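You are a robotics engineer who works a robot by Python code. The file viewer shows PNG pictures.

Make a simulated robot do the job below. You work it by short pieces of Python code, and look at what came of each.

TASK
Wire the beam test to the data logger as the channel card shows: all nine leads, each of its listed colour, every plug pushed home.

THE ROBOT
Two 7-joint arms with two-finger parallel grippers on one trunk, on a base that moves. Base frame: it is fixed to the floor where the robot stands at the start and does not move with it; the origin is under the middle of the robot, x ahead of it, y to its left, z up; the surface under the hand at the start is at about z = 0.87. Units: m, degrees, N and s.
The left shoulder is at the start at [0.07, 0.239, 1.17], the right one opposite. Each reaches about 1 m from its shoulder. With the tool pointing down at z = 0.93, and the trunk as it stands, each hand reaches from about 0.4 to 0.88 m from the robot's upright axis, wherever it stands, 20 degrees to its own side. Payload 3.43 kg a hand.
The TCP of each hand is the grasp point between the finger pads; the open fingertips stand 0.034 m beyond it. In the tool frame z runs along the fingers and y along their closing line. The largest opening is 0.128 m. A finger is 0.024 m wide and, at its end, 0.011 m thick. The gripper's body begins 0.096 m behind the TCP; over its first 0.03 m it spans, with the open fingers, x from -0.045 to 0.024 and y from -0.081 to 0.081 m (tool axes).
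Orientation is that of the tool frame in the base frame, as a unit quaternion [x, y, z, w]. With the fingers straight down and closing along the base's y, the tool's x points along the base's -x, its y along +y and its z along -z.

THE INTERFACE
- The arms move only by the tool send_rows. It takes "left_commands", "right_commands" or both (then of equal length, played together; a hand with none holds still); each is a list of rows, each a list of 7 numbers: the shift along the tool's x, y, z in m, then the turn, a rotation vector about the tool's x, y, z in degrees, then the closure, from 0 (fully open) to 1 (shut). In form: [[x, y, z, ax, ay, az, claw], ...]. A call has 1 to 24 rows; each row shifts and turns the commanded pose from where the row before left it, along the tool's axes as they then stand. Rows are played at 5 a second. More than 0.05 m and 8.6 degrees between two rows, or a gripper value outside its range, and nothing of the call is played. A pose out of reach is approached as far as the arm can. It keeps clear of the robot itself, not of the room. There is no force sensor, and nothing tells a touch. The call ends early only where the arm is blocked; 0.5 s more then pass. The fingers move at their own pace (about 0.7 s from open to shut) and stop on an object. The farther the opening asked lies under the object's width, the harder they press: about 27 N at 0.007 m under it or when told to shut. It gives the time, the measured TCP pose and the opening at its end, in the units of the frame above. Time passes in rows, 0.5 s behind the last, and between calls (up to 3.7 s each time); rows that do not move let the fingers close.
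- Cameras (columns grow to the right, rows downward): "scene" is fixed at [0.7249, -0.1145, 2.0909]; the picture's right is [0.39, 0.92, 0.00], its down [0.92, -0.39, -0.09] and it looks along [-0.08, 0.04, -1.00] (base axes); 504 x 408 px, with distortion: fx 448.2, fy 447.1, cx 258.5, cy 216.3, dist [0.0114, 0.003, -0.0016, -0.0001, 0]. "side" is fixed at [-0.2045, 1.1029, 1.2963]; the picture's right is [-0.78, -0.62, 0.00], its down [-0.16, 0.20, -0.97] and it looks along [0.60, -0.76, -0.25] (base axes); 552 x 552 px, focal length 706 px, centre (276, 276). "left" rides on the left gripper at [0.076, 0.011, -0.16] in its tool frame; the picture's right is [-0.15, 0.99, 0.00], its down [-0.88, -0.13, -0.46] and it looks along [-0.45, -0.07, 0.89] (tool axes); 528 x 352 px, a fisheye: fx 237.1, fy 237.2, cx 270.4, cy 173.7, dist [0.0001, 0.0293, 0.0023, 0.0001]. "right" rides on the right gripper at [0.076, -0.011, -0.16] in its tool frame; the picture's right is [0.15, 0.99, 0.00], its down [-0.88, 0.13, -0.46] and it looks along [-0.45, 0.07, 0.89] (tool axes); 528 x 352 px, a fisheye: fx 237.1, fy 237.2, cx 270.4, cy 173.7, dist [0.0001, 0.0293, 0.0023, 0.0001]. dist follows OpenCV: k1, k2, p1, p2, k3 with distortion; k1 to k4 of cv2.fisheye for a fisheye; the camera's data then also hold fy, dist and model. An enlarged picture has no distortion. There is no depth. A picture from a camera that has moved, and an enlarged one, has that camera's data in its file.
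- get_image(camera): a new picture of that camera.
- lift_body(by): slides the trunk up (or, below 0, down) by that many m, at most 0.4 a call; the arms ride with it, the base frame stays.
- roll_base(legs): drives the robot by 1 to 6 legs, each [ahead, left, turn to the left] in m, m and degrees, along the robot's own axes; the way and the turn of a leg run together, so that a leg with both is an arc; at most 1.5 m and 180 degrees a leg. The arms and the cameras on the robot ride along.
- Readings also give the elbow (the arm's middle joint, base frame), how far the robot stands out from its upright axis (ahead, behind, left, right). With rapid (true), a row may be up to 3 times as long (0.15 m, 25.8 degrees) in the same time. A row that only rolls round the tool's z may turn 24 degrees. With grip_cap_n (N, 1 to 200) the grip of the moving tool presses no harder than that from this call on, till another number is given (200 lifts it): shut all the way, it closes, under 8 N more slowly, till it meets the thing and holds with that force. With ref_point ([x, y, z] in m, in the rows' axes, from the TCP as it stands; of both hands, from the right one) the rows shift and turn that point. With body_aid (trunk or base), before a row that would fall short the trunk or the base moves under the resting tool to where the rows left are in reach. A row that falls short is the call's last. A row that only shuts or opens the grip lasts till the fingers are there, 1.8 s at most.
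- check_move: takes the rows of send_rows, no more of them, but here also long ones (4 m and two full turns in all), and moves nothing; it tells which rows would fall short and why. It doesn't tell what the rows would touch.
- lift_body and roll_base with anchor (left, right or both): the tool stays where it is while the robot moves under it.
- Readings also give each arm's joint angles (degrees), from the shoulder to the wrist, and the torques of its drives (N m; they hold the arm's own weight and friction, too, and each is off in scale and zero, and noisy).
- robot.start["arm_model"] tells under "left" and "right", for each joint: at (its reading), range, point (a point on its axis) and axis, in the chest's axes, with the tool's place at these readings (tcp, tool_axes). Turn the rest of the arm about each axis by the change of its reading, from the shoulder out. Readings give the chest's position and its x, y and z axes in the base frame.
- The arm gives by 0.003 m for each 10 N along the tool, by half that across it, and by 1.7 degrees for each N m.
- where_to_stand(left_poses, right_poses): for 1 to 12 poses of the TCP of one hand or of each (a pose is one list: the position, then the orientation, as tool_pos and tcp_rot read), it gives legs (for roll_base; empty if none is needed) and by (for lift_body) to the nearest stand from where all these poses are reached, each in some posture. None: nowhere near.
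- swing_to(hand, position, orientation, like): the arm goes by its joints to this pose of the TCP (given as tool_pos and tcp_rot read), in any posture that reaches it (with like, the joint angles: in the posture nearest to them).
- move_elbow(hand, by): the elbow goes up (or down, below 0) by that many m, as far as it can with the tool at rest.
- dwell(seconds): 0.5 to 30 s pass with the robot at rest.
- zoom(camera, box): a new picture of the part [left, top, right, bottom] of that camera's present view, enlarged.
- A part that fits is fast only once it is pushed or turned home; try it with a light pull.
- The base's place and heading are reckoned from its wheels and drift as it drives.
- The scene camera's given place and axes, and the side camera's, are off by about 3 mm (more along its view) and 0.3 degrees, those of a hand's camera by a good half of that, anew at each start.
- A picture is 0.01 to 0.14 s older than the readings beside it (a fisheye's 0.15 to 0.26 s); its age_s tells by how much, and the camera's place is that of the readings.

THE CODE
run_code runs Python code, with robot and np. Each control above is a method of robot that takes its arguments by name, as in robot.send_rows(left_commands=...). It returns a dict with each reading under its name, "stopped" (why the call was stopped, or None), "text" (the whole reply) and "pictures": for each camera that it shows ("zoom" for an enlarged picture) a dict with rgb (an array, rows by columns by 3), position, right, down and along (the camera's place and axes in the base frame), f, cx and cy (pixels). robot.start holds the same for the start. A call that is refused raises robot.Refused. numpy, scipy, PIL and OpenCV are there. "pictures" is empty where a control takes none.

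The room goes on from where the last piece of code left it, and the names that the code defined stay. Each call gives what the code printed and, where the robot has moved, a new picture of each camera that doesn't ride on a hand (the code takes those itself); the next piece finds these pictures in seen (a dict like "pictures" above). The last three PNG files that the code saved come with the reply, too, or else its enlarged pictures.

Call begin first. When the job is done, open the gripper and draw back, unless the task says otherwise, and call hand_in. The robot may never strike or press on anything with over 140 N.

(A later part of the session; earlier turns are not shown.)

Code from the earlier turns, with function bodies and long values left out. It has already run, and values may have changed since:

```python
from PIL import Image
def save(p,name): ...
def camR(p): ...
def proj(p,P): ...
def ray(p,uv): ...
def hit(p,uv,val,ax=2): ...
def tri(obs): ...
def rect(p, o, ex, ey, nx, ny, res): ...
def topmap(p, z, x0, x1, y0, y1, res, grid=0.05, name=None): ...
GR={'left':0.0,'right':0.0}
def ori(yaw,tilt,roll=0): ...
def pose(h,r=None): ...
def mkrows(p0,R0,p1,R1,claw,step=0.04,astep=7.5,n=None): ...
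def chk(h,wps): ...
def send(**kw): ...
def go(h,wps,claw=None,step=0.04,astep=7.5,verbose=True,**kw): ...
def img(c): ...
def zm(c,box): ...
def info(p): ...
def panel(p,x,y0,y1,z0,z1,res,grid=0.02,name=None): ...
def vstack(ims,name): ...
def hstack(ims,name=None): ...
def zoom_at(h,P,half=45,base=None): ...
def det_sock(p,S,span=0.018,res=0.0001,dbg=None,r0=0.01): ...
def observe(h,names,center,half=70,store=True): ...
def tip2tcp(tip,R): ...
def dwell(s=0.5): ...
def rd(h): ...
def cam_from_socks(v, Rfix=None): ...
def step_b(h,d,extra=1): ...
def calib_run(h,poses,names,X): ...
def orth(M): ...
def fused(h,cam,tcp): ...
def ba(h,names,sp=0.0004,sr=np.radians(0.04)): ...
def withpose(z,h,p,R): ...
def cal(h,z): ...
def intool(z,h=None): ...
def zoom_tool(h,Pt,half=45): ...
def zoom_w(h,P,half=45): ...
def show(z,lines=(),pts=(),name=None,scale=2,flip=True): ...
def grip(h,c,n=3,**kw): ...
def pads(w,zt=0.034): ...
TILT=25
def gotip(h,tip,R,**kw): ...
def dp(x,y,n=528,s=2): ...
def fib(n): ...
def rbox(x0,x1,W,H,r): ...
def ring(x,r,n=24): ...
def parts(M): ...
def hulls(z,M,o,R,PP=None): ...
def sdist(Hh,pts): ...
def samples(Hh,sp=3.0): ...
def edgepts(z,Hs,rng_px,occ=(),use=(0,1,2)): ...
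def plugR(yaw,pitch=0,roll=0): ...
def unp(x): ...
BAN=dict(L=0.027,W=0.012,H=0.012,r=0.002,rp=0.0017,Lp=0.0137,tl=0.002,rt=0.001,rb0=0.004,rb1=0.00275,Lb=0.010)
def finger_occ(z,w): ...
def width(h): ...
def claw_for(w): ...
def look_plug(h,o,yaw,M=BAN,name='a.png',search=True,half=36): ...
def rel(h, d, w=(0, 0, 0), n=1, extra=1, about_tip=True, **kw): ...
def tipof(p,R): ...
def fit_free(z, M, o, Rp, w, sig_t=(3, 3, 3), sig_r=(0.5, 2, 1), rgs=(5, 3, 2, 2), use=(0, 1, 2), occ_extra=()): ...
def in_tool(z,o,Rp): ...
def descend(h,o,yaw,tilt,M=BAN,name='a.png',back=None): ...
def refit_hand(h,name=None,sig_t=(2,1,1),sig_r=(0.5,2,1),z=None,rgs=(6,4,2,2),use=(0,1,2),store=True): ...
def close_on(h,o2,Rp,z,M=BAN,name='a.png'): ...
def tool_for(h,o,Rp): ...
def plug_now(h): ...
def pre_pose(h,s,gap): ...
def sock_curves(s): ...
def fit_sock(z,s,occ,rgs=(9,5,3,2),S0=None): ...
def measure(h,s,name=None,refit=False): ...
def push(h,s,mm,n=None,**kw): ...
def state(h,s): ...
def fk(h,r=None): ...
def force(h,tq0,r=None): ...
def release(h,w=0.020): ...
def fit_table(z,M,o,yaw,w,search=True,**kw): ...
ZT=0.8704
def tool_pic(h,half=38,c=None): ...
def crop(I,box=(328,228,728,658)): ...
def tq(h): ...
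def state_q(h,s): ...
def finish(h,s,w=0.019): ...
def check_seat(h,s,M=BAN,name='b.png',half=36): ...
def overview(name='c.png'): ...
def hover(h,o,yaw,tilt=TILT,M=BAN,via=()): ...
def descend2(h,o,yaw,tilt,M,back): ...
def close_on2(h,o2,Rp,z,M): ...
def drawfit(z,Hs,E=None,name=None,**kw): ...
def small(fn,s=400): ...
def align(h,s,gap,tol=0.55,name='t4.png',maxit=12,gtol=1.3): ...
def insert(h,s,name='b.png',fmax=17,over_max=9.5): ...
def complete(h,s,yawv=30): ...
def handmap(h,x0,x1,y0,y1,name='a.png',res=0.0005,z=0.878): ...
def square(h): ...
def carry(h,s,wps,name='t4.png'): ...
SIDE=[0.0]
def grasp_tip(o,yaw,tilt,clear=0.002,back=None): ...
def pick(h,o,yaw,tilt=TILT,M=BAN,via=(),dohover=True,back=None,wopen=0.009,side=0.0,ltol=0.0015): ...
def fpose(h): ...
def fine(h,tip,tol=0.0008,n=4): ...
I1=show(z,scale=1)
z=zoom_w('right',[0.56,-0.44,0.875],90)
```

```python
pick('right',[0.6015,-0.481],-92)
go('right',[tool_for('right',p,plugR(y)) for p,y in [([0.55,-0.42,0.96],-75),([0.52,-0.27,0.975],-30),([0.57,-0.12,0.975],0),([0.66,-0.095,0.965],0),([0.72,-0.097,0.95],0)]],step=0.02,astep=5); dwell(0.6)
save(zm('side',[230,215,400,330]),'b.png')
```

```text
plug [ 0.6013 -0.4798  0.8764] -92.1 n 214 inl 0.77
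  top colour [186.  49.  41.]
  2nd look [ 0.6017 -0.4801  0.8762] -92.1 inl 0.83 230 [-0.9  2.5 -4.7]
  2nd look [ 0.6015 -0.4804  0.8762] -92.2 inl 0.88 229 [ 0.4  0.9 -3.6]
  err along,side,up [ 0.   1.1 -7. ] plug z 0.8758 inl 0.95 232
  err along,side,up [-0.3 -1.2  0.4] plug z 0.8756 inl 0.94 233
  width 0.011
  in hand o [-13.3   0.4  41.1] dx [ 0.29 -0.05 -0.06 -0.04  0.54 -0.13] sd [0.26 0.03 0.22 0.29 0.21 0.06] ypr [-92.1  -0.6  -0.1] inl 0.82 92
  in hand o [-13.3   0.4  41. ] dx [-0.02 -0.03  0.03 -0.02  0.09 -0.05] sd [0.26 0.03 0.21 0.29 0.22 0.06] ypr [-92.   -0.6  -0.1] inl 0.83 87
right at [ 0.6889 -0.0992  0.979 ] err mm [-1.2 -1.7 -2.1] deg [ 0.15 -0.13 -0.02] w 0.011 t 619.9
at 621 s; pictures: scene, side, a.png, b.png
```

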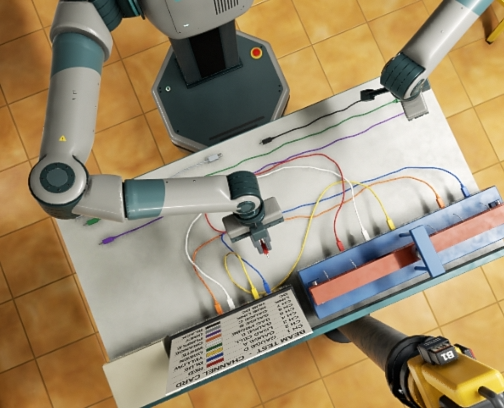

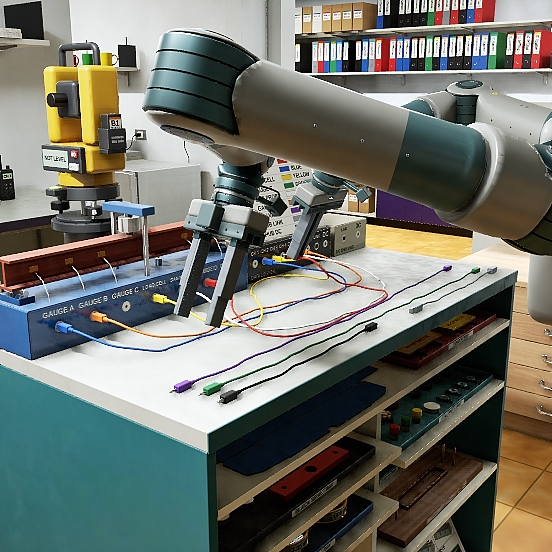

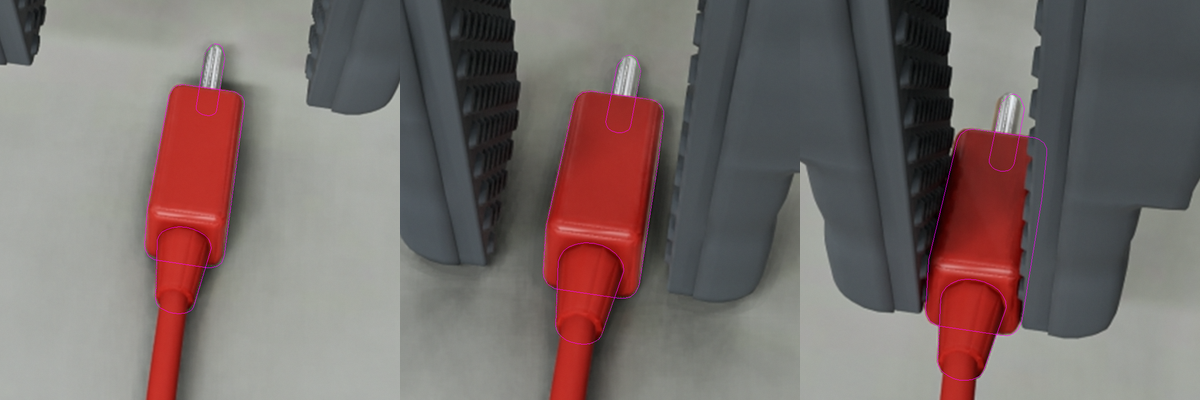

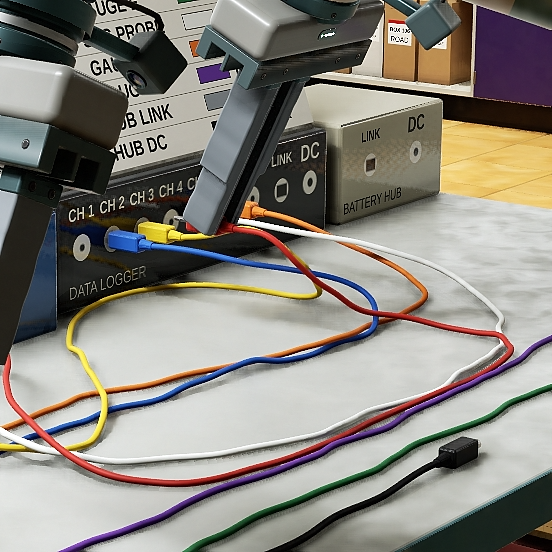

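```python
if carry('right','CH1',[([0.75,-0.098,0.928],0)]): complete('right','CH1',yawv=20)
```

```text
gap,dy,dz [ 5.9  -1.39  1.17] ypr [-0.4  0.2 -0.1] sock off [ 0.24 -0.41 -0.54] [43, 54] 0.98
  gap,dy,dz [ 4.18  0.12 -0.79] ypr [-0.2  0.2 -0.1] sock off [ 0.15  0.47 -0.52] [29, 65] 0.99
  gap,dy,dz [ 3.89 -0.56  0.62] ypr [-0.3  0.2 -0.1] sock off [ 0.27 -0.12 -0.8 ] [37, 60] 0.85
  gap,dy,dz [ 4.16 -1.42  1.24] ypr [-0.2  0.2 -0.1] sock off [-0.34  1.52 -0.56] [42, 56] 0.91
  gap,dy,dz [ 5.04  0.56 -0.31] ypr [-0.3  0.3 -0.1] sock off [-0.32  0.54 -0.63] [36, 82] 0.9
  gap,dy,dz [ 4.47 -0.21 -0.71] ypr [-0.1  0.2 -0.1] sock off [ 0.4   0.07 -0.51] [31, 58] 0.99
  gap,dy,dz [ 2.79 -0.19  1.11] ypr [-0.3  0.3 -0.1] sock off [-0.75  0.48 -0.56] [35, 63] 0.89
  gap,dy,dz [ 3.14 -0.28 -0.21] ypr [-0.2  0.2 -0.1] sock off [ 0.31  0.32 -0.46] [29, 54] 1.0
aligned True
  cmd 5.1 gap 11.6 lag -0.1 dy 0.2 dz -0.6 F [0.5 0.1 0.9]
  cmd 8.6 gap 9.3 lag 1.1 dy 0.7 dz 0.2 F [ 3.8 -0.3  3. ]
  cmd 13.6 gap 4.4 lag 1.2 dy -0.2 dz 0.6 F [ 6.4 -0.9  2.7]
  cmd 18.6 gap 3.4 lag 5.2 dy 0.3 dz 0.4 F [12.9  0.   0.3]
  cmd 20.8 gap 0.1 lag 4.1 dy 0.1 dz 0.1 F [ 9.5 -0.1  0.4]
  cmd 23.0 gap -0.2 lag 6.0 dy -0.3 dz 0.4 F [15.9 -0.2  0.5]
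HOME
  light pull: gap -0.4 F [-3.7 -0.1  3.4]
at 649 s; pictures: scene, side, b.png
```

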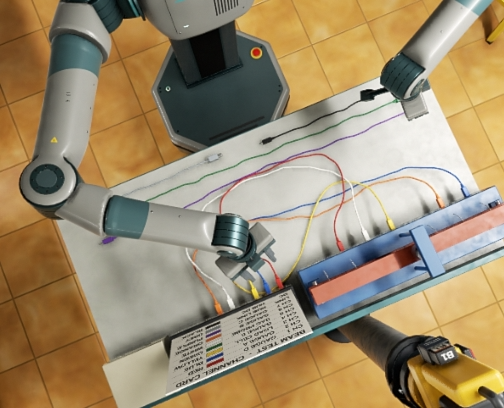

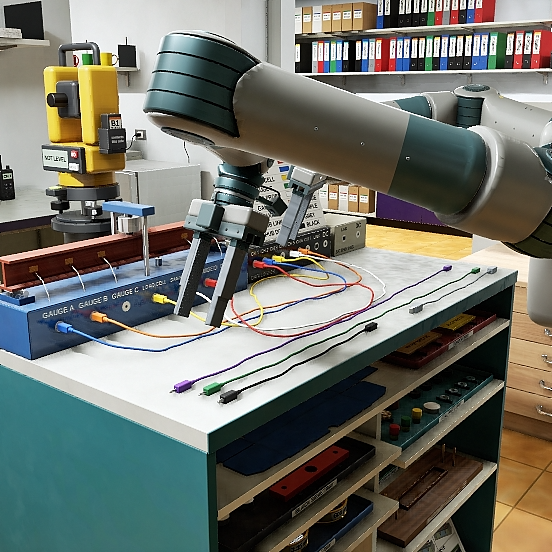

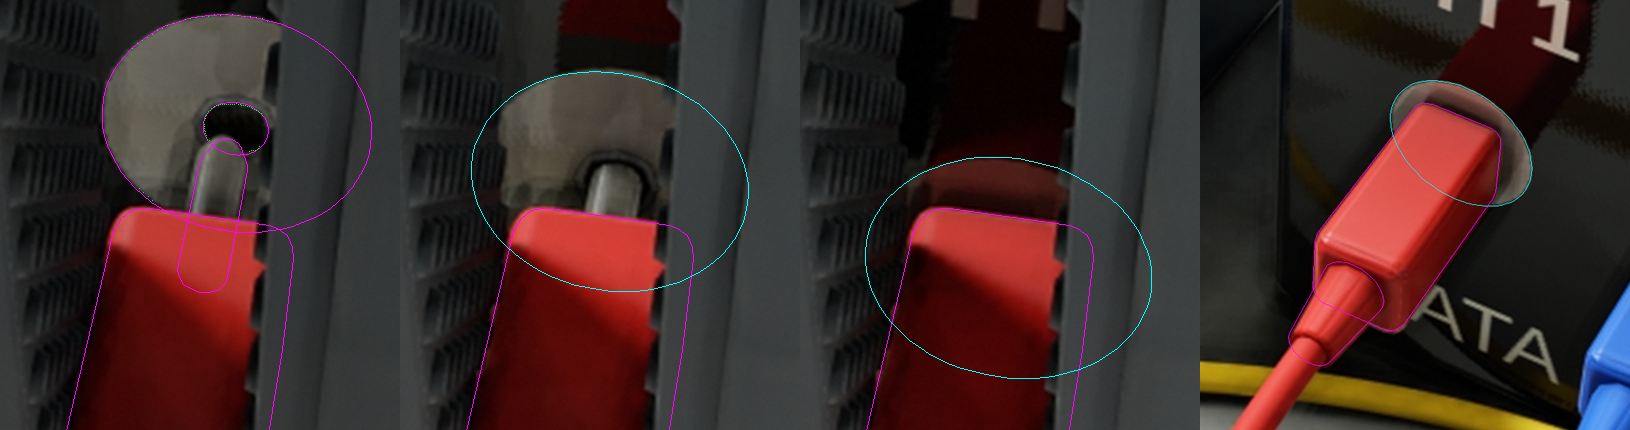

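```python
go('right',[(tip2tcp([0.66,-0.2,1.01],ori(-20,TILT)),ori(-20,TILT)),(tip2tcp([0.53,-0.44,0.98],ori(-85,TILT)),ori(-85,TILT))],verbose=False)
pick('left',[0.506,0.445],90)
if carry('left','C',[([0.53,0.39,0.955],60),([0.59,0.32,0.96],20),([0.66,0.302,0.955],0),([0.72,0.302,0.935],0)]): complete('left','C')
```

```text
plug [0.5071 0.4454 0.8764] 90.7 n 229 inl 0.97
  top colour [212. 182. 238.]
  2nd look [0.5073 0.4451 0.8763] 90.6 inl 0.98 247 [ 0.1 -0.9 -2.1]
  err along,side,up [ 0.8 -3.8 -5. ] plug z 0.8763 inl 0.63 120
Traceback (most recent call last):
  File "code52", line 3, in <module>
    pick('left',[0.506,0.445],90)
    ~~~~^^^^^^^^^^^^^^^^^^^^^^^^^
  File "code46", line 19, in pick
    if not ok: hstack([small('t1.png'),small('t2.png')],'a.png'); raise Exception('descend not ok')
                                                                  ^^^^^^^^^^^^^^^^^^^^^^^^^^^^^^^^^
Exception: descend not ok
at 659 s; pictures: scene, side, a.png
```

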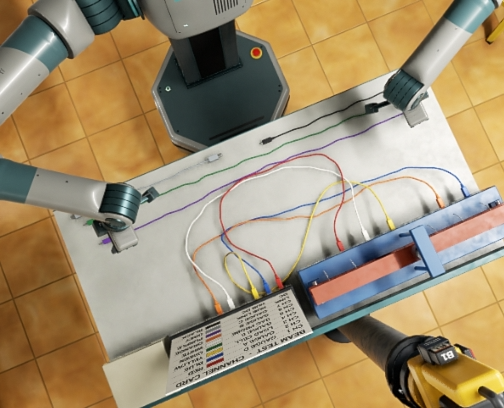

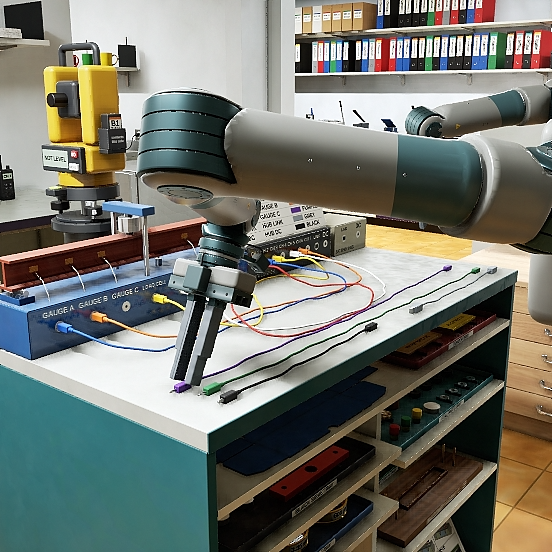

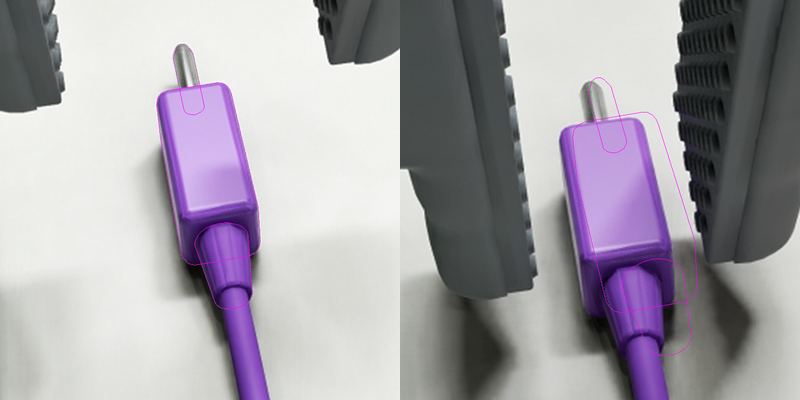

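```python
_ff=fit_free
def fit_free(z,M,o,Rp,w,sig_t=(3,3,3),sig_r=(0.5,2,1),rgs=(5,3,2,2),use=(0,1,2),occ_extra=()):
    if rgs[0]<12: return _ff(z,M,o,Rp,w,sig_t,sig_r,rgs,use,occ_extra)
    best=None
    for rg,d in [((4,4,3,2),(0,0)),((8,5,3,2),(0,0)),(rgs,(0,0)),((5,4,3,2),(0,1)),((5,4,3,2),(0,-1)),((5,4,3,2),(1.5,0)),((5,4,3,2),(-1.5,0))]:
        r=_ff(z,M,o+Rp@np.array([d[0],d[1],0])/1000,Rp,w,sig_t,sig_r,rg,use,occ_extra); sc=r[2]['inl']*r[2]['n']
        if best is None or sc>best[0]: best=(sc,r)
        if r[2]['inl']>0.9 and r[2]['n']>215: break
    return best[1]
def pick_rest(h,o1,yaw,tilt=TILT,M=BAN,back=None):
    o2,Rp,z,ok=descend2(h,np.array(o1),yaw,tilt,M,back); SIDE[0]=0
    if not ok: hstack([small('t1.png'),small('t2.png')],'a.png'); raise Exception('descend not ok')
    close_on2(h,o2,Rp,z,M)
    if not(M['W']-0.003<width(h)<M['W']+0.001): raise Exception('bad width')
    rel(h,[0,0,0.04],n=3); dwell(0.5)
    z,inf=refit_hand(h,'t3.png',sig_t=(0.7,0.5,0.25),sig_r=(0.3,0.5,0.5))
    hstack([small('t1.png'),small('t2.png'),small('t3.png')],'a.png')
    if inf['inl']<0.7: raise Exception('poor in-hand fit')
pick_rest('left',[0.5073,0.4451,0.8763],90.6)
if carry('left','C',[([0.53,0.39,0.955],60),([0.59,0.32,0.96],20),([0.66,0.302,0.955],0),([0.72,0.302,0.935],0)]): complete('left','C')
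```

```text
err along,side,up [ 0.6 -1.4 -5.3] plug z 0.8761 inl 0.99 245
  err along,side,up [-0.2 -1.2 -0.1] plug z 0.8755 inl 1.0 245
  width 0.0109
  in hand o [-12.3  -0.3  41.1] dx [-0.65  0.12 -0.1   0.02  0.11  0.11] sd [0.24 0.02 0.21 0.28 0.17 0.05] ypr [90.6 -0.2  0. ] inl 0.98 116
  in hand o [-12.3  -0.3  41.2] dx [ 0.09 -0.02 -0.11  0.04  0.27  0.  ] sd [0.24 0.02 0.21 0.29 0.17 0.04] ypr [90.6 -0.4  0.1] inl 0.97 116
  gap,dy,dz [ 6.09 -2.15 -3.56] ypr [ 0.   0.2 -0.1] sock off [-0.18 -0.31 -0.6 ] [23, 64] 0.99
  gap,dy,dz [ 2.61 -1.41  0.4 ] ypr [ 0.   0.2 -0.1] sock off [ 0.27 -0.08 -0.56] [25, 73] 1.0
  gap,dy,dz [3.66 0.23 0.21] ypr [ 0.1  0.3 -0.1] sock off [ 0.41 -0.74 -0.46] [33, 62] 0.99
aligned True
  cmd 5.7 gap 10.7 lag -1.0 dy 0.1 dz 1.0 F [ 0.9 -1.1  0. ]
  cmd 9.2 gap 8.5 lag 0.3 dy 1.0 dz 1.0 F [ 3.7 -1.6  0.7]
  cmd 14.2 gap 5.2 lag 2.0 dy 0.5 dz 0.4 F [ 5.6 -0.  -0.5]
  cmd 19.2 gap -0.8 lag 1.0 dy -0.4 dz -0.2 F [ 6.4 -1.2  1.8]
  cmd 21.4 gap -0.8 lag 3.2 dy 0.2 dz 0.5 F [10.1  0.7 -0.1]
  cmd 23.6 gap -1.1 lag 5.1 dy -0.2 dz -0.2 F [13.2 -0.1 -0.6]
HOME
  light pull: gap -0.7 F [ 1.2 -1.3 -0.6]
at 693 s; pictures: scene, side, a.png, b.png
```

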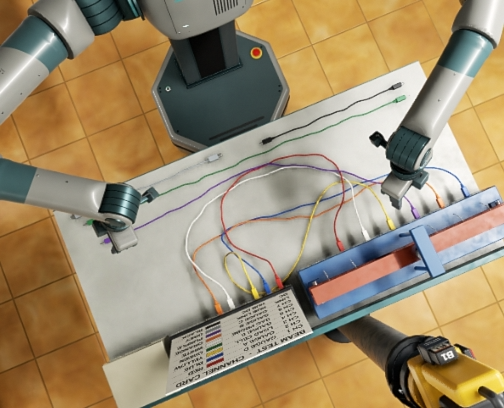

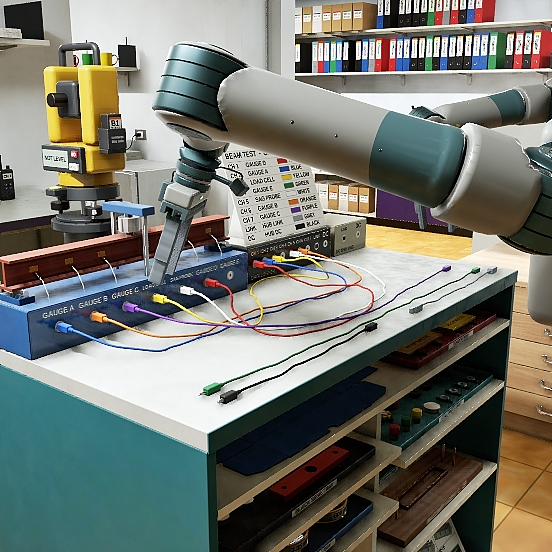

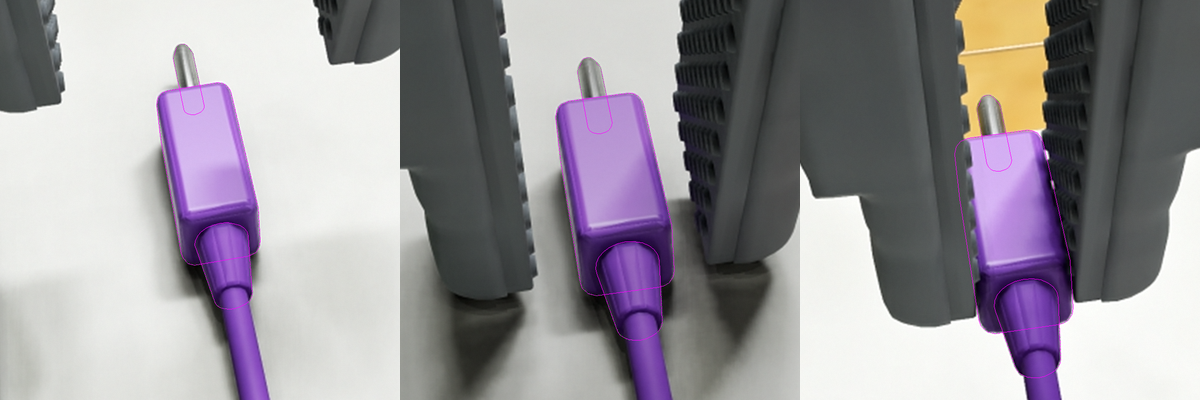

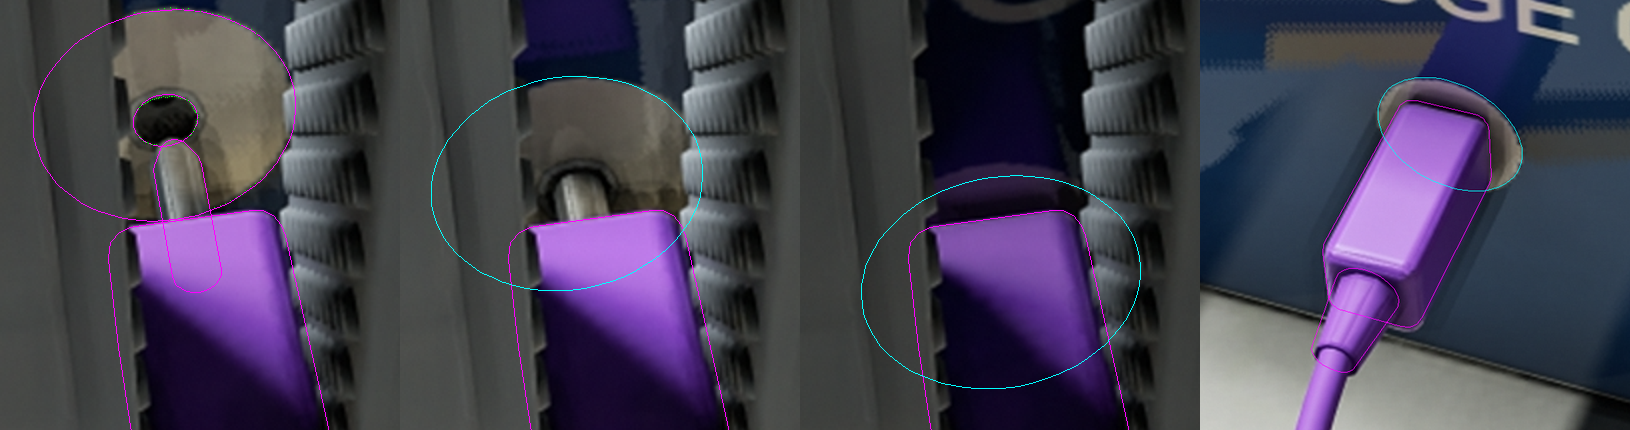

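```python
go('left',[(tip2tcp([0.60,0.33,1.0],ori(55,TILT)),ori(55,TILT)),(tip2tcp([0.48,0.39,0.97],ori(85,TILT)),ori(85,TILT))],verbose=False)
pick('right',[0.518,-0.494],-90)
if carry('right','CH7',[([0.55,-0.44,0.95],-60),([0.61,-0.35,0.955],-20),([0.68,-0.31,0.95],0),([0.74,-0.303,0.93],0)]): complete('right','CH7',yawv=30)
```

```text
plug [ 0.5189 -0.4888  0.8764] -89.1 n 231 inl 0.92
  top colour [111.  63. 166.]
  2nd look [ 0.5193 -0.4897  0.8763] -89.1 inl 0.86 235 [-0.7 -0.3 -1. ]
  err along,side,up [ 0.   0.5 -5.5] plug z 0.8754 inl 0.9 230
  err along,side,up [ 0.3 -0.7 -1.5] plug z 0.876 inl 0.88 233
  err along,side,up [ 0.1  0.2 -0.4] plug z 0.8758 inl 0.87 232
  width 0.0112
  in hand o [-13.3   0.2  41.9] dx [ 0.33 -0.28 -0.16 -0.06  0.95 -0.69] sd [0.26 0.03 0.22 0.3  0.23 0.06] ypr [-90.3  -0.8   0.1] inl 0.86 95
  in hand o [-13.3   0.2  42. ] dx [ 0.02  0.05 -0.03 -0.03  0.3   0.01] sd [0.26 0.03 0.21 0.29 0.21 0.06] ypr [-90.2  -1.2   0.1] inl 0.84 89
  gap,dy,dz [ 6.3   0.43 -2.64] ypr [0.3 0.1 0.2] sock off [-0.24  0.02 -0.49] [25, 71] 0.96
  gap,dy,dz [ 4.09  0.52 -0.15] ypr [0.2 0.1 0.2] sock off [-0.19 -0.3  -0.56] [29, 76] 0.92
aligned True
  cmd 6.1 gap 12.5 lag 0.8 dy 0.8 dz 0.2 F [ 3.5 -1.4  2.5]
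  cmd 9.6 gap 8.4 lag 0.2 dy -0.3 dz 0.8 F [ 4.3 -2.8  3.1]
  cmd 14.6 gap 5.9 lag 2.7 dy 0.4 dz 1.2 F [ 5.5 -3.1  4.9]
  cmd 19.6 gap 0.9 lag 2.7 dy 0.5 dz -0.3 F [ 8.6 -3.6  4.8]
  cmd 21.8 gap -0.7 lag 3.3 dy -0.3 dz 1.1 F [11.5 -3.7  4.5]
  cmd 24.0 gap 0.0 lag 6.2 dy -0.1 dz 1.6 F [16.8 -4.6  6.7]
HOME
  light pull: gap -0.9 F [ 0.2 -0.3  7.1]
at 735 s; pictures: scene, side, a.png, b.png
```

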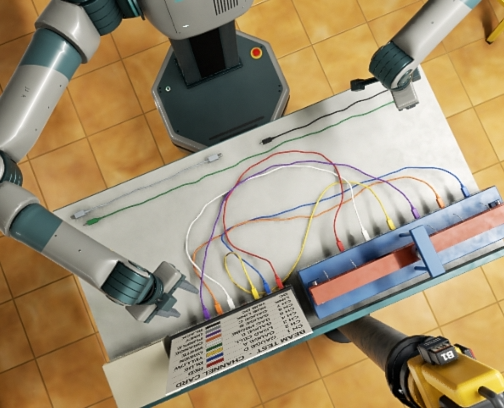

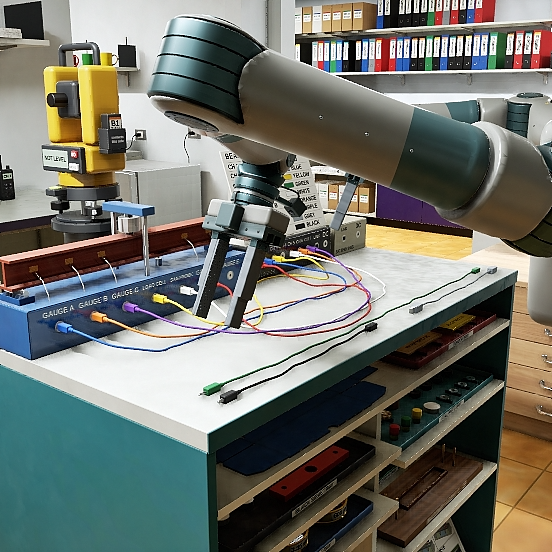

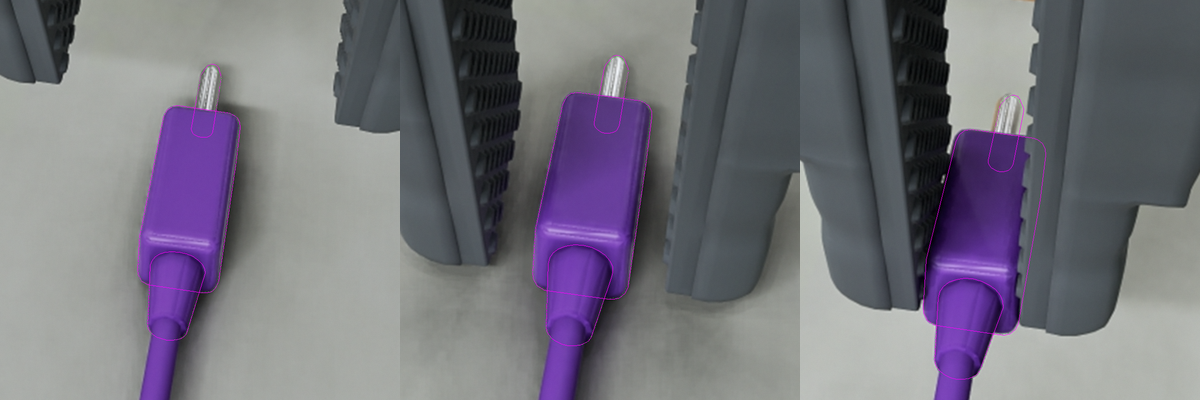

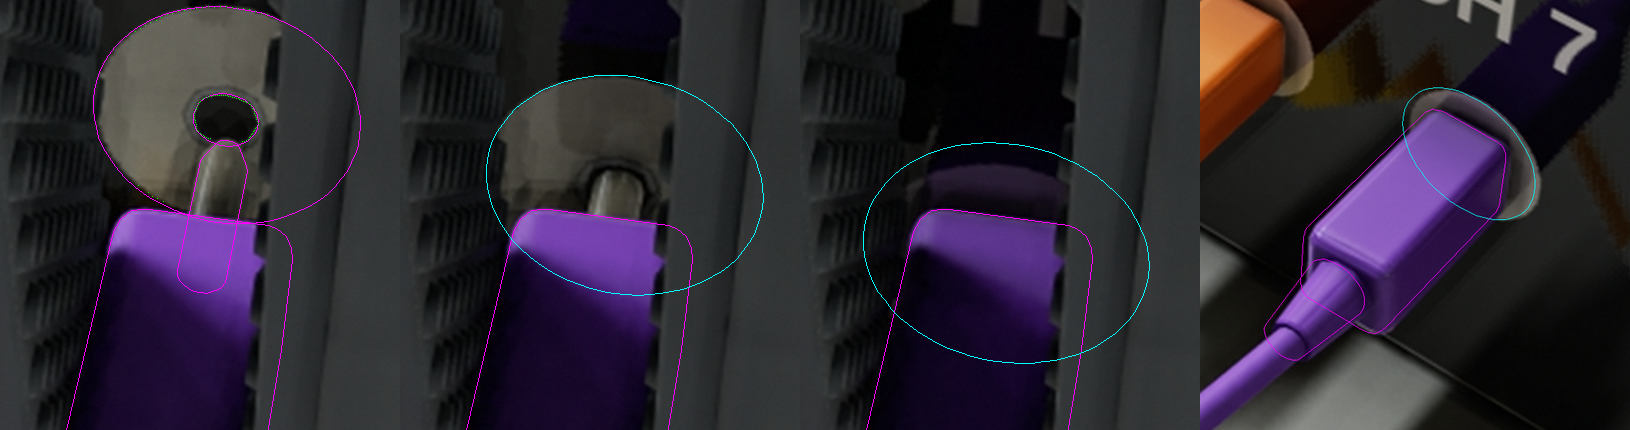

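```python
go('right',[(tip2tcp([0.64,-0.38,1.0],ori(-20,TILT)),ori(-20,TILT)),(tip2tcp([0.48,-0.47,0.97],ori(-85,TILT)),ori(-85,TILT))],verbose=False)
pick('right',[0.453,-0.514],-92,wopen=0.007,side=0.0005,ltol=0.001)
go('right',[tool_for('right',p,plugR(y)) for p,y in [([0.49,-0.45,0.96],-65),([0.54,-0.33,0.975],-30),([0.60,-0.22,0.975],0),([0.68,-0.20,0.97],0),([0.74,-0.20,0.955],0)]],step=0.02,astep=5); dwell(0.6)
save(zm('side',[230,215,400,330]),'b.png'); handmap('right',0.60,0.85,-0.4,0.0,name='c.png',z=0.9)
```

```text
plug [ 0.4531 -0.5151  0.8764] -90.8 n 218 inl 0.8
  top colour [ 47. 121.  70.]
  2nd look [ 0.4536 -0.5141  0.8763] -90.3 inl 0.76 225 [ 0.   1.4 -0.5]
  2nd look [ 0.4529 -0.5139  0.8763] -90.8 inl 0.84 221 [ 0.7 -0.  -0.6]
  err along,side,up [-0.3  0.4 -5.1] plug z 0.8757 inl 0.85 224
  err along,side,up [-2.3  0.2  0.1] plug z 0.8757 inl 0.83 203
  err along,side,up [ 2.  -0.2 -0. ] plug z 0.8752 inl 0.74 231
  err along,side,up [ 0.6 -0.7 -0.1] plug z 0.8752 inl 0.81 227
  width 0.0109
  in hand o [-13.9   0.5  41.8] dx [ 0.27  0.07  0.05  0.02  0.04 -0.06] sd [0.26 0.03 0.22 0.29 0.23 0.06] ypr [-91.1  -0.6  -0. ] inl 0.79 106
  in hand o [-13.9   0.4  41.7] dx [-0.03 -0.08  0.12  0.01 -0.25 -0.1 ] sd [0.25 0.03 0.21 0.29 0.21 0.06] ypr [-91.1  -0.   -0.2] inl 0.85 88
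right at [ 0.7091 -0.1989  0.9862] err mm [-0.7  1.6 -0.7] deg [-0.11 -0.28 -0.07] w 0.0109 t 759.5
at 760 s; pictures: scene, side, a.png, b.png, c.png
```

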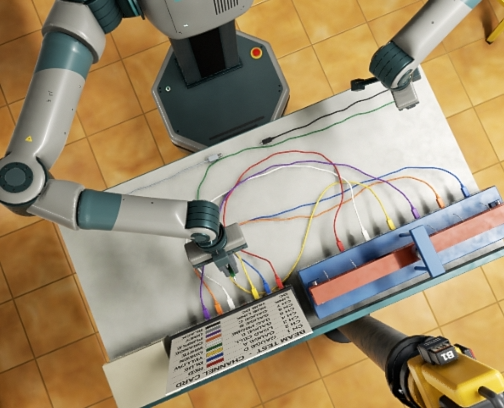

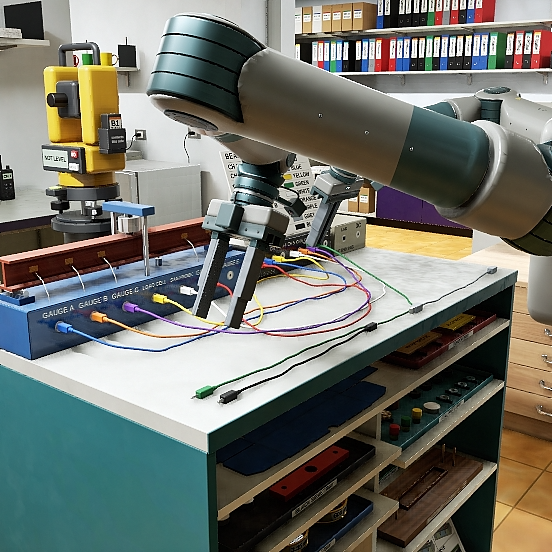

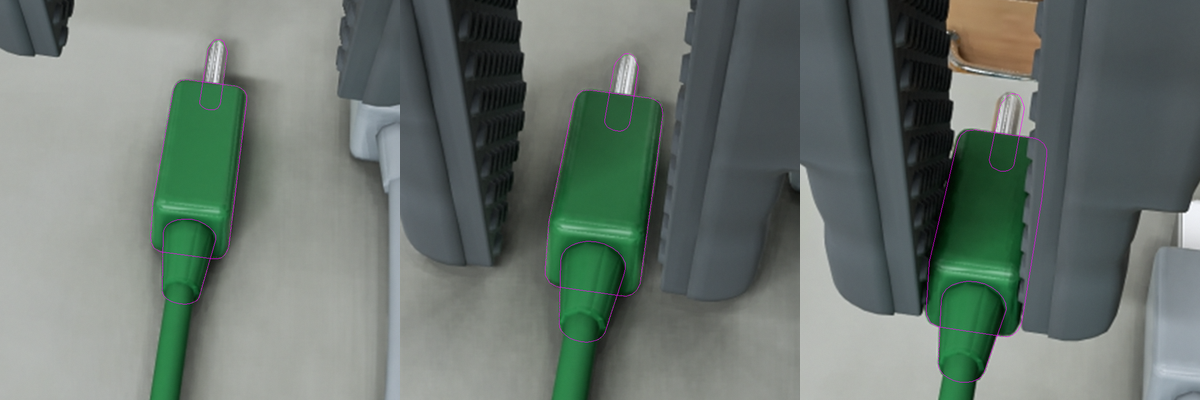

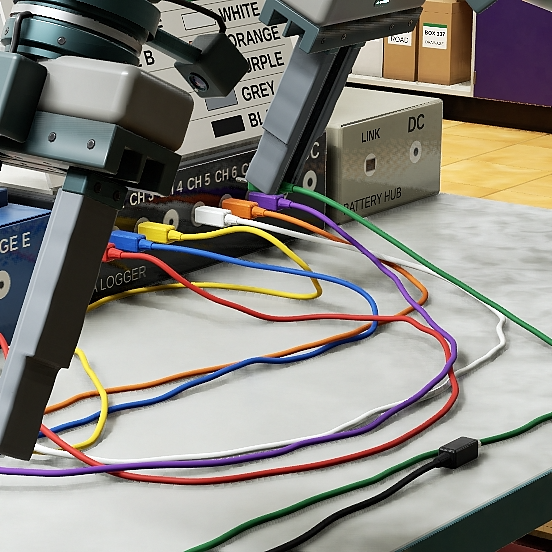

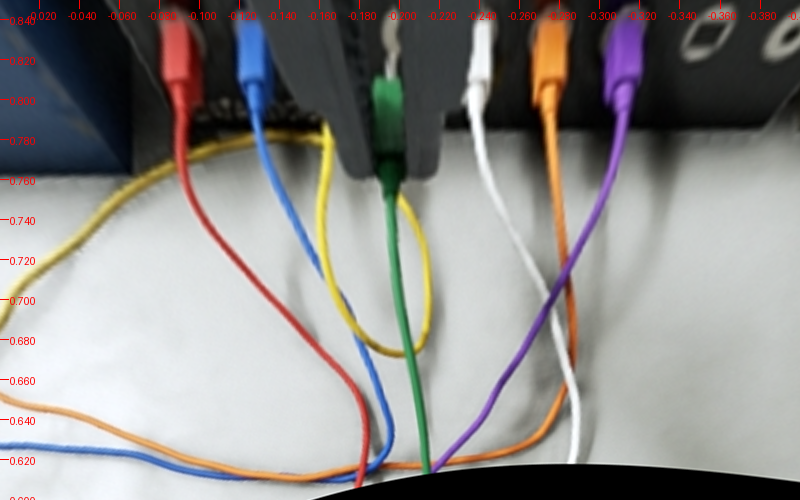

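```python
if carry('right','CH4',[([0.765,-0.2003,0.935],0)]): complete('right','CH4',yawv=-15)
```

```text
gap,dy,dz [ 4.92 -0.37  1.28] ypr [ 0.2  0.2 -0.1] sock off [-0.36  0.68 -0.8 ] [28, 68] 0.84
  gap,dy,dz [ 4.59 -0.9  -0.29] ypr [ 0.3  0.2 -0.1] sock off [ 0.13 -0.19 -0.38] [37, 50] 0.76
  gap,dy,dz [ 3.98 -0.1  -0.44] ypr [ 0.3  0.1 -0.1] sock off [ 0.01  0.01 -0.45] [34, 57] 0.84
aligned True
  cmd 6.0 gap 12.3 lag 0.6 dy 0.4 dz -0.7 F [ 1.2 -0.1  0.7]
  cmd 9.5 gap 9.4 lag 1.2 dy 0.2 dz 1.1 F [ 2.3 -1.3  4.3]
  cmd 14.5 gap 4.7 lag 1.5 dy 0.0 dz 0.7 F [ 5.3 -0.9  2.7]
  cmd 19.5 gap 3.4 lag 5.2 dy 0.5 dz 0.7 F [11.9 -2.1  2.2]
  cmd 21.7 gap -0.8 lag 3.2 dy 0.4 dz 1.3 F [ 8.6 -0.8  4.6]
  cmd 23.9 gap -0.7 lag 5.5 dy -0.1 dz 0.6 F [12.4 -2.7  4.1]
HOME
  light pull: gap -0.7 F [-3.  -1.2  1.8]
at 784 s; pictures: scene, side, b.png
```

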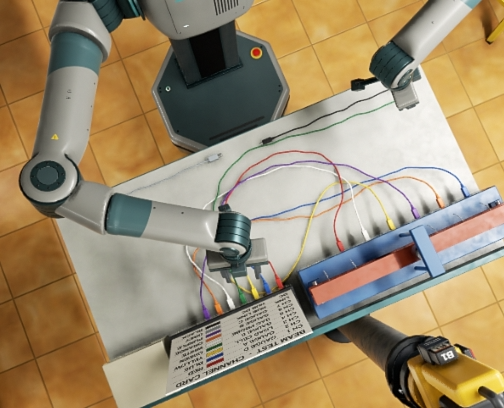

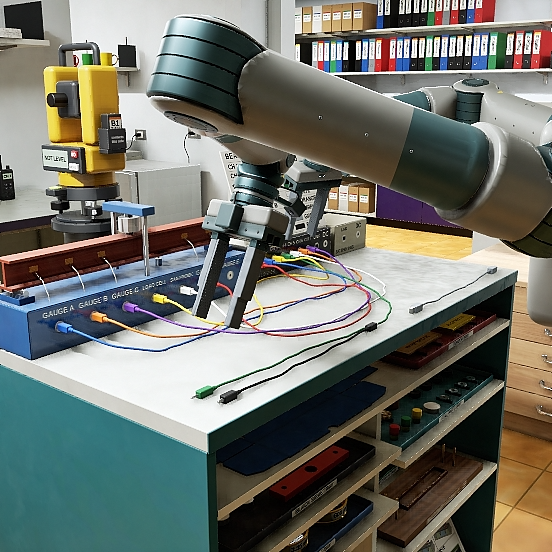

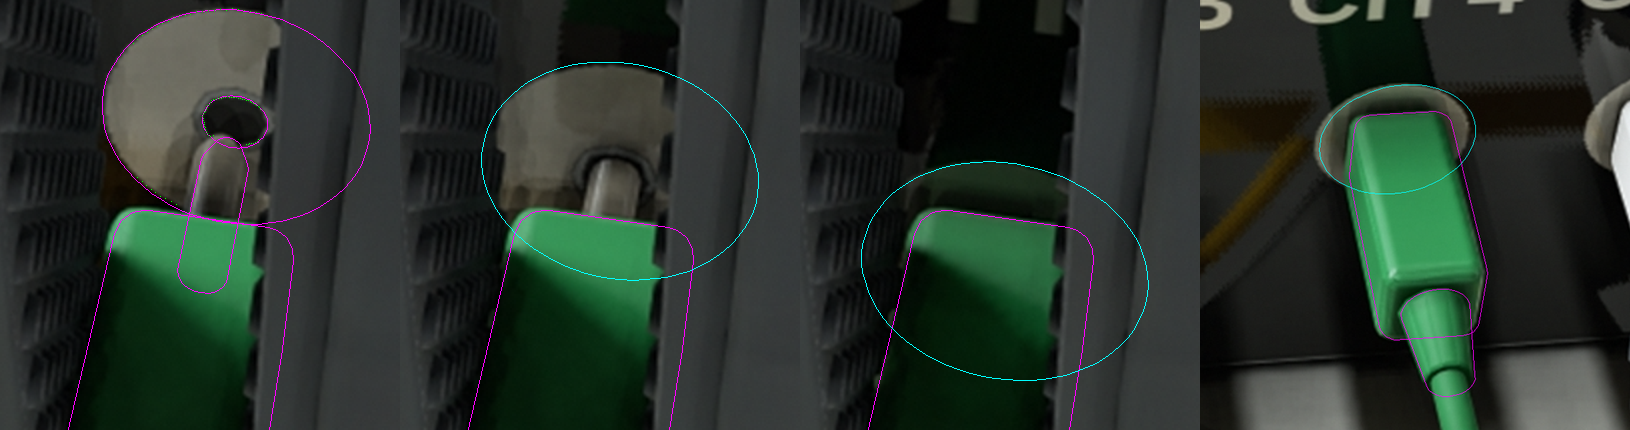

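```python
go('right',[(tip2tcp([0.68,-0.28,1.01],ori(-20,TILT)),ori(-20,TILT)),(tip2tcp([0.62,-0.50,1.0],ori(-60,TILT)),ori(-60,TILT))],verbose=False)
grip('left',0.3,2); gotip('left',[0.46,0.40,0.97],ori(90,15)); dwell(0.6)
z=zoom_w('left',[0.45,0.40,0.875],80); topmap(z,0.877,0.38,0.52,0.30,0.50,0.0002,grid=0.01,name='a.png')
overview('b.png')
```

```text
left at [0.4608 0.3914 1.002 ] err mm [ 0.8  0.2 -0.8] deg [-0.21 -0.2   0.3 ] w 0.0892 t 789.7
at 790 s; pictures: scene, side, a.png, b.png
```

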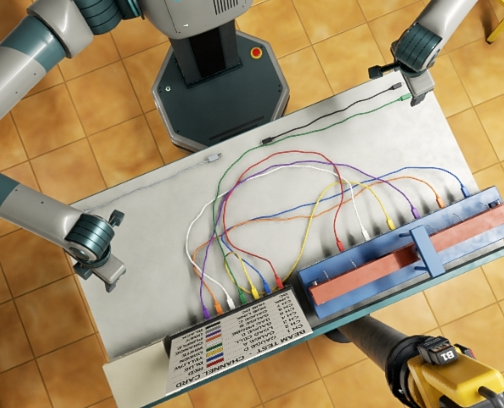

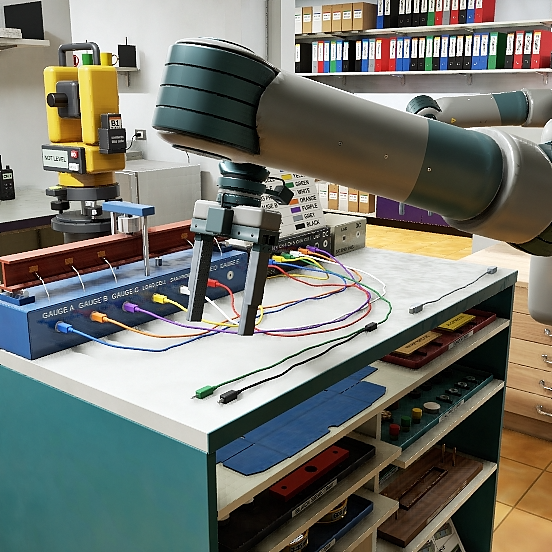

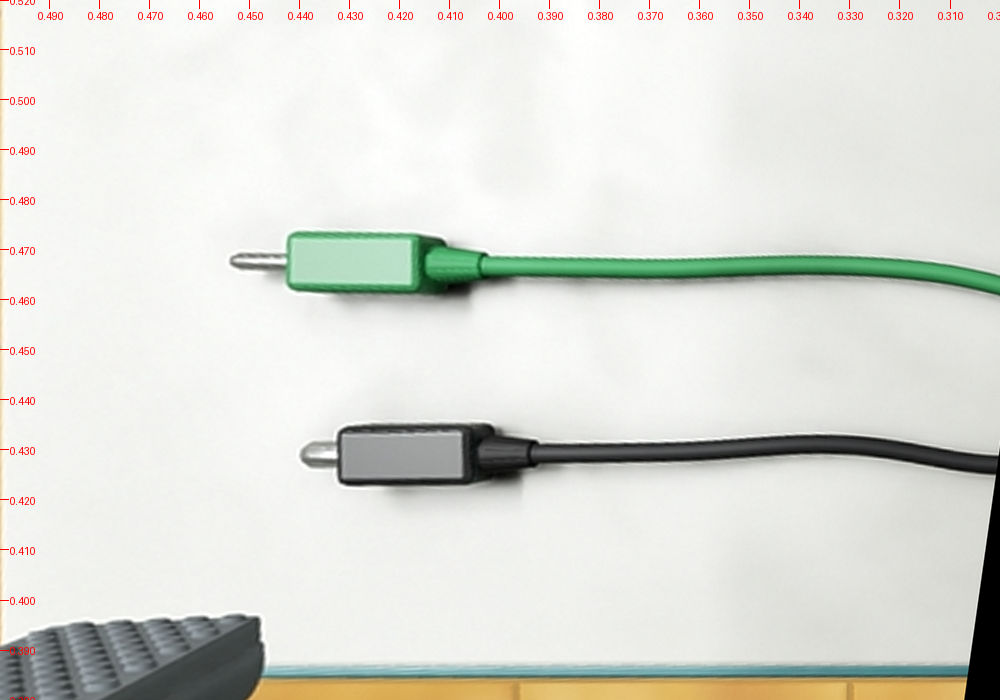

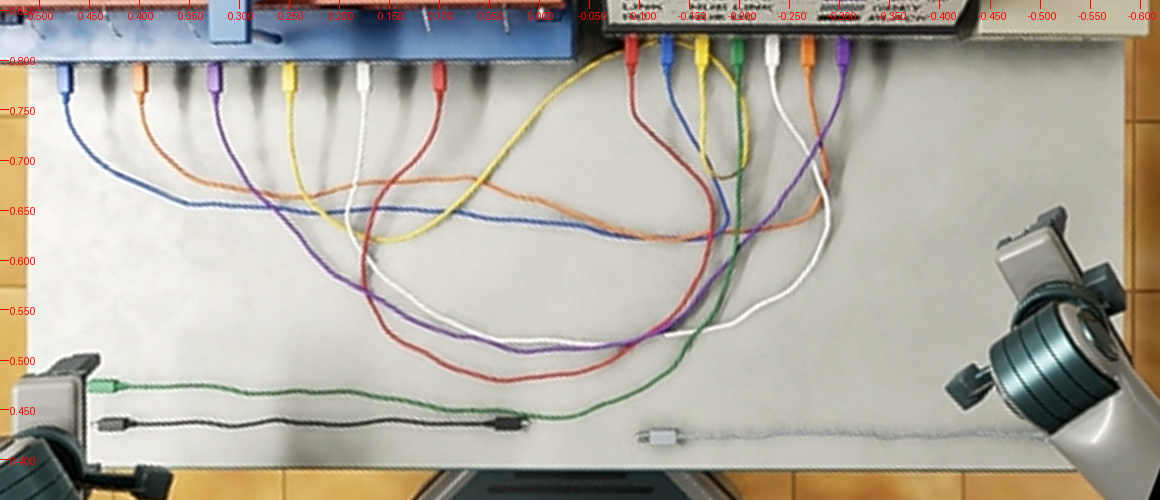

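```python
pick('left',[0.4677,0.4395],89)
if carry('left','E',[([0.56,0.39,0.96],55),([0.66,0.28,0.975],35),([0.70,0.12,0.975],10),([0.71,0.02,0.965],0),([0.735,0.0146,0.935],0)]): complete('left','E',yawv=-20)
```

```text
plug [0.468  0.4394 0.8764] 88.8 n 226 inl 0.93
  top colour [172. 222. 190.]
  2nd look [0.4676 0.4393 0.8763] 88.9 inl 0.93 244 [ 0.5  1.6 -2. ]
  2nd look [0.4683 0.4396 0.8764] 88.8 inl 0.95 242 [ 0.4  0.7 -1.8]
  err along,side,up [ 0.6  0.9 -5.5] plug z 0.8759 inl 0.95 246
  err along,side,up [ 0.5 -0.7 -0.3] plug z 0.8759 inl 0.94 243
  width 0.011
  in hand o [-13.3  -0.4  41.7] dx [-0.22  0.    0.02 -0.   -0.46 -0.01] sd [0.25 0.03 0.22 0.29 0.18 0.05] ypr [88.7  0.5 -0.1] inl 0.97 111
  in hand o [-13.3  -0.4  41.7] dx [ 0.02  0.02 -0.02  0.01  0.02  0.03] sd [0.24 0.02 0.21 0.29 0.18 0.04] ypr [88.8  0.5 -0.1] inl 0.99 110
  gap,dy,dz [ 8.8  -1.34 -1.1 ] ypr [-0.   0.3 -0.1] sock off [-0.74 -0.28 -0.49] [36, 90] 0.98
  gap,dy,dz [ 3.08 -1.34  0.61] ypr [ 0.   0.4 -0. ] sock off [-0.64  0.63 -0.55] [35, 77] 0.99
  gap,dy,dz [ 1.74 -0.19  0.23] ypr [-0.1  0.4 -0. ] sock off [-0.82  0.92 -0.55] [27, 67] 0.97
  gap,dy,dz [ 3.19  0.12 -0.19] ypr [-0.   0.4 -0.2] sock off [-1.28  0.64 -0.51] [30, 60] 0.92
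aligned True
  cmd 5.2 gap 12.5 lag 0.8 dy 0.9 dz -1.5 F [-0.7  0.2 -0.6]
  cmd 8.7 gap 9.2 lag 1.0 dy 0.6 dz 0.7 F [2.  0.7 3. ]
  cmd 13.7 gap 6.5 lag 3.3 dy 0.4 dz 0.9 F [1.7 0.6 2.9]
  cmd 18.7 gap 3.6 lag 5.4 dy 0.2 dz 0.1 F [ 8.3 -0.1  0.4]
  cmd 20.9 gap 3.1 lag 7.1 dy 0.7 dz -0.1 F [ 8.7 -0.   2.6]
  cmd 23.1 gap -0.9 lag 5.3 dy 0.5 dz 0.4 F [ 7.3 -0.6  3.8]
  cmd 25.3 gap -0.7 lag 7.7 dy 1.1 dz 0.3 F [10.9 -0.2  3.9]
HOME
  light pull: gap -0.9 F [-3.1  0.7  4.2]
at 834 s; pictures: scene, side, a.png, b.png
```

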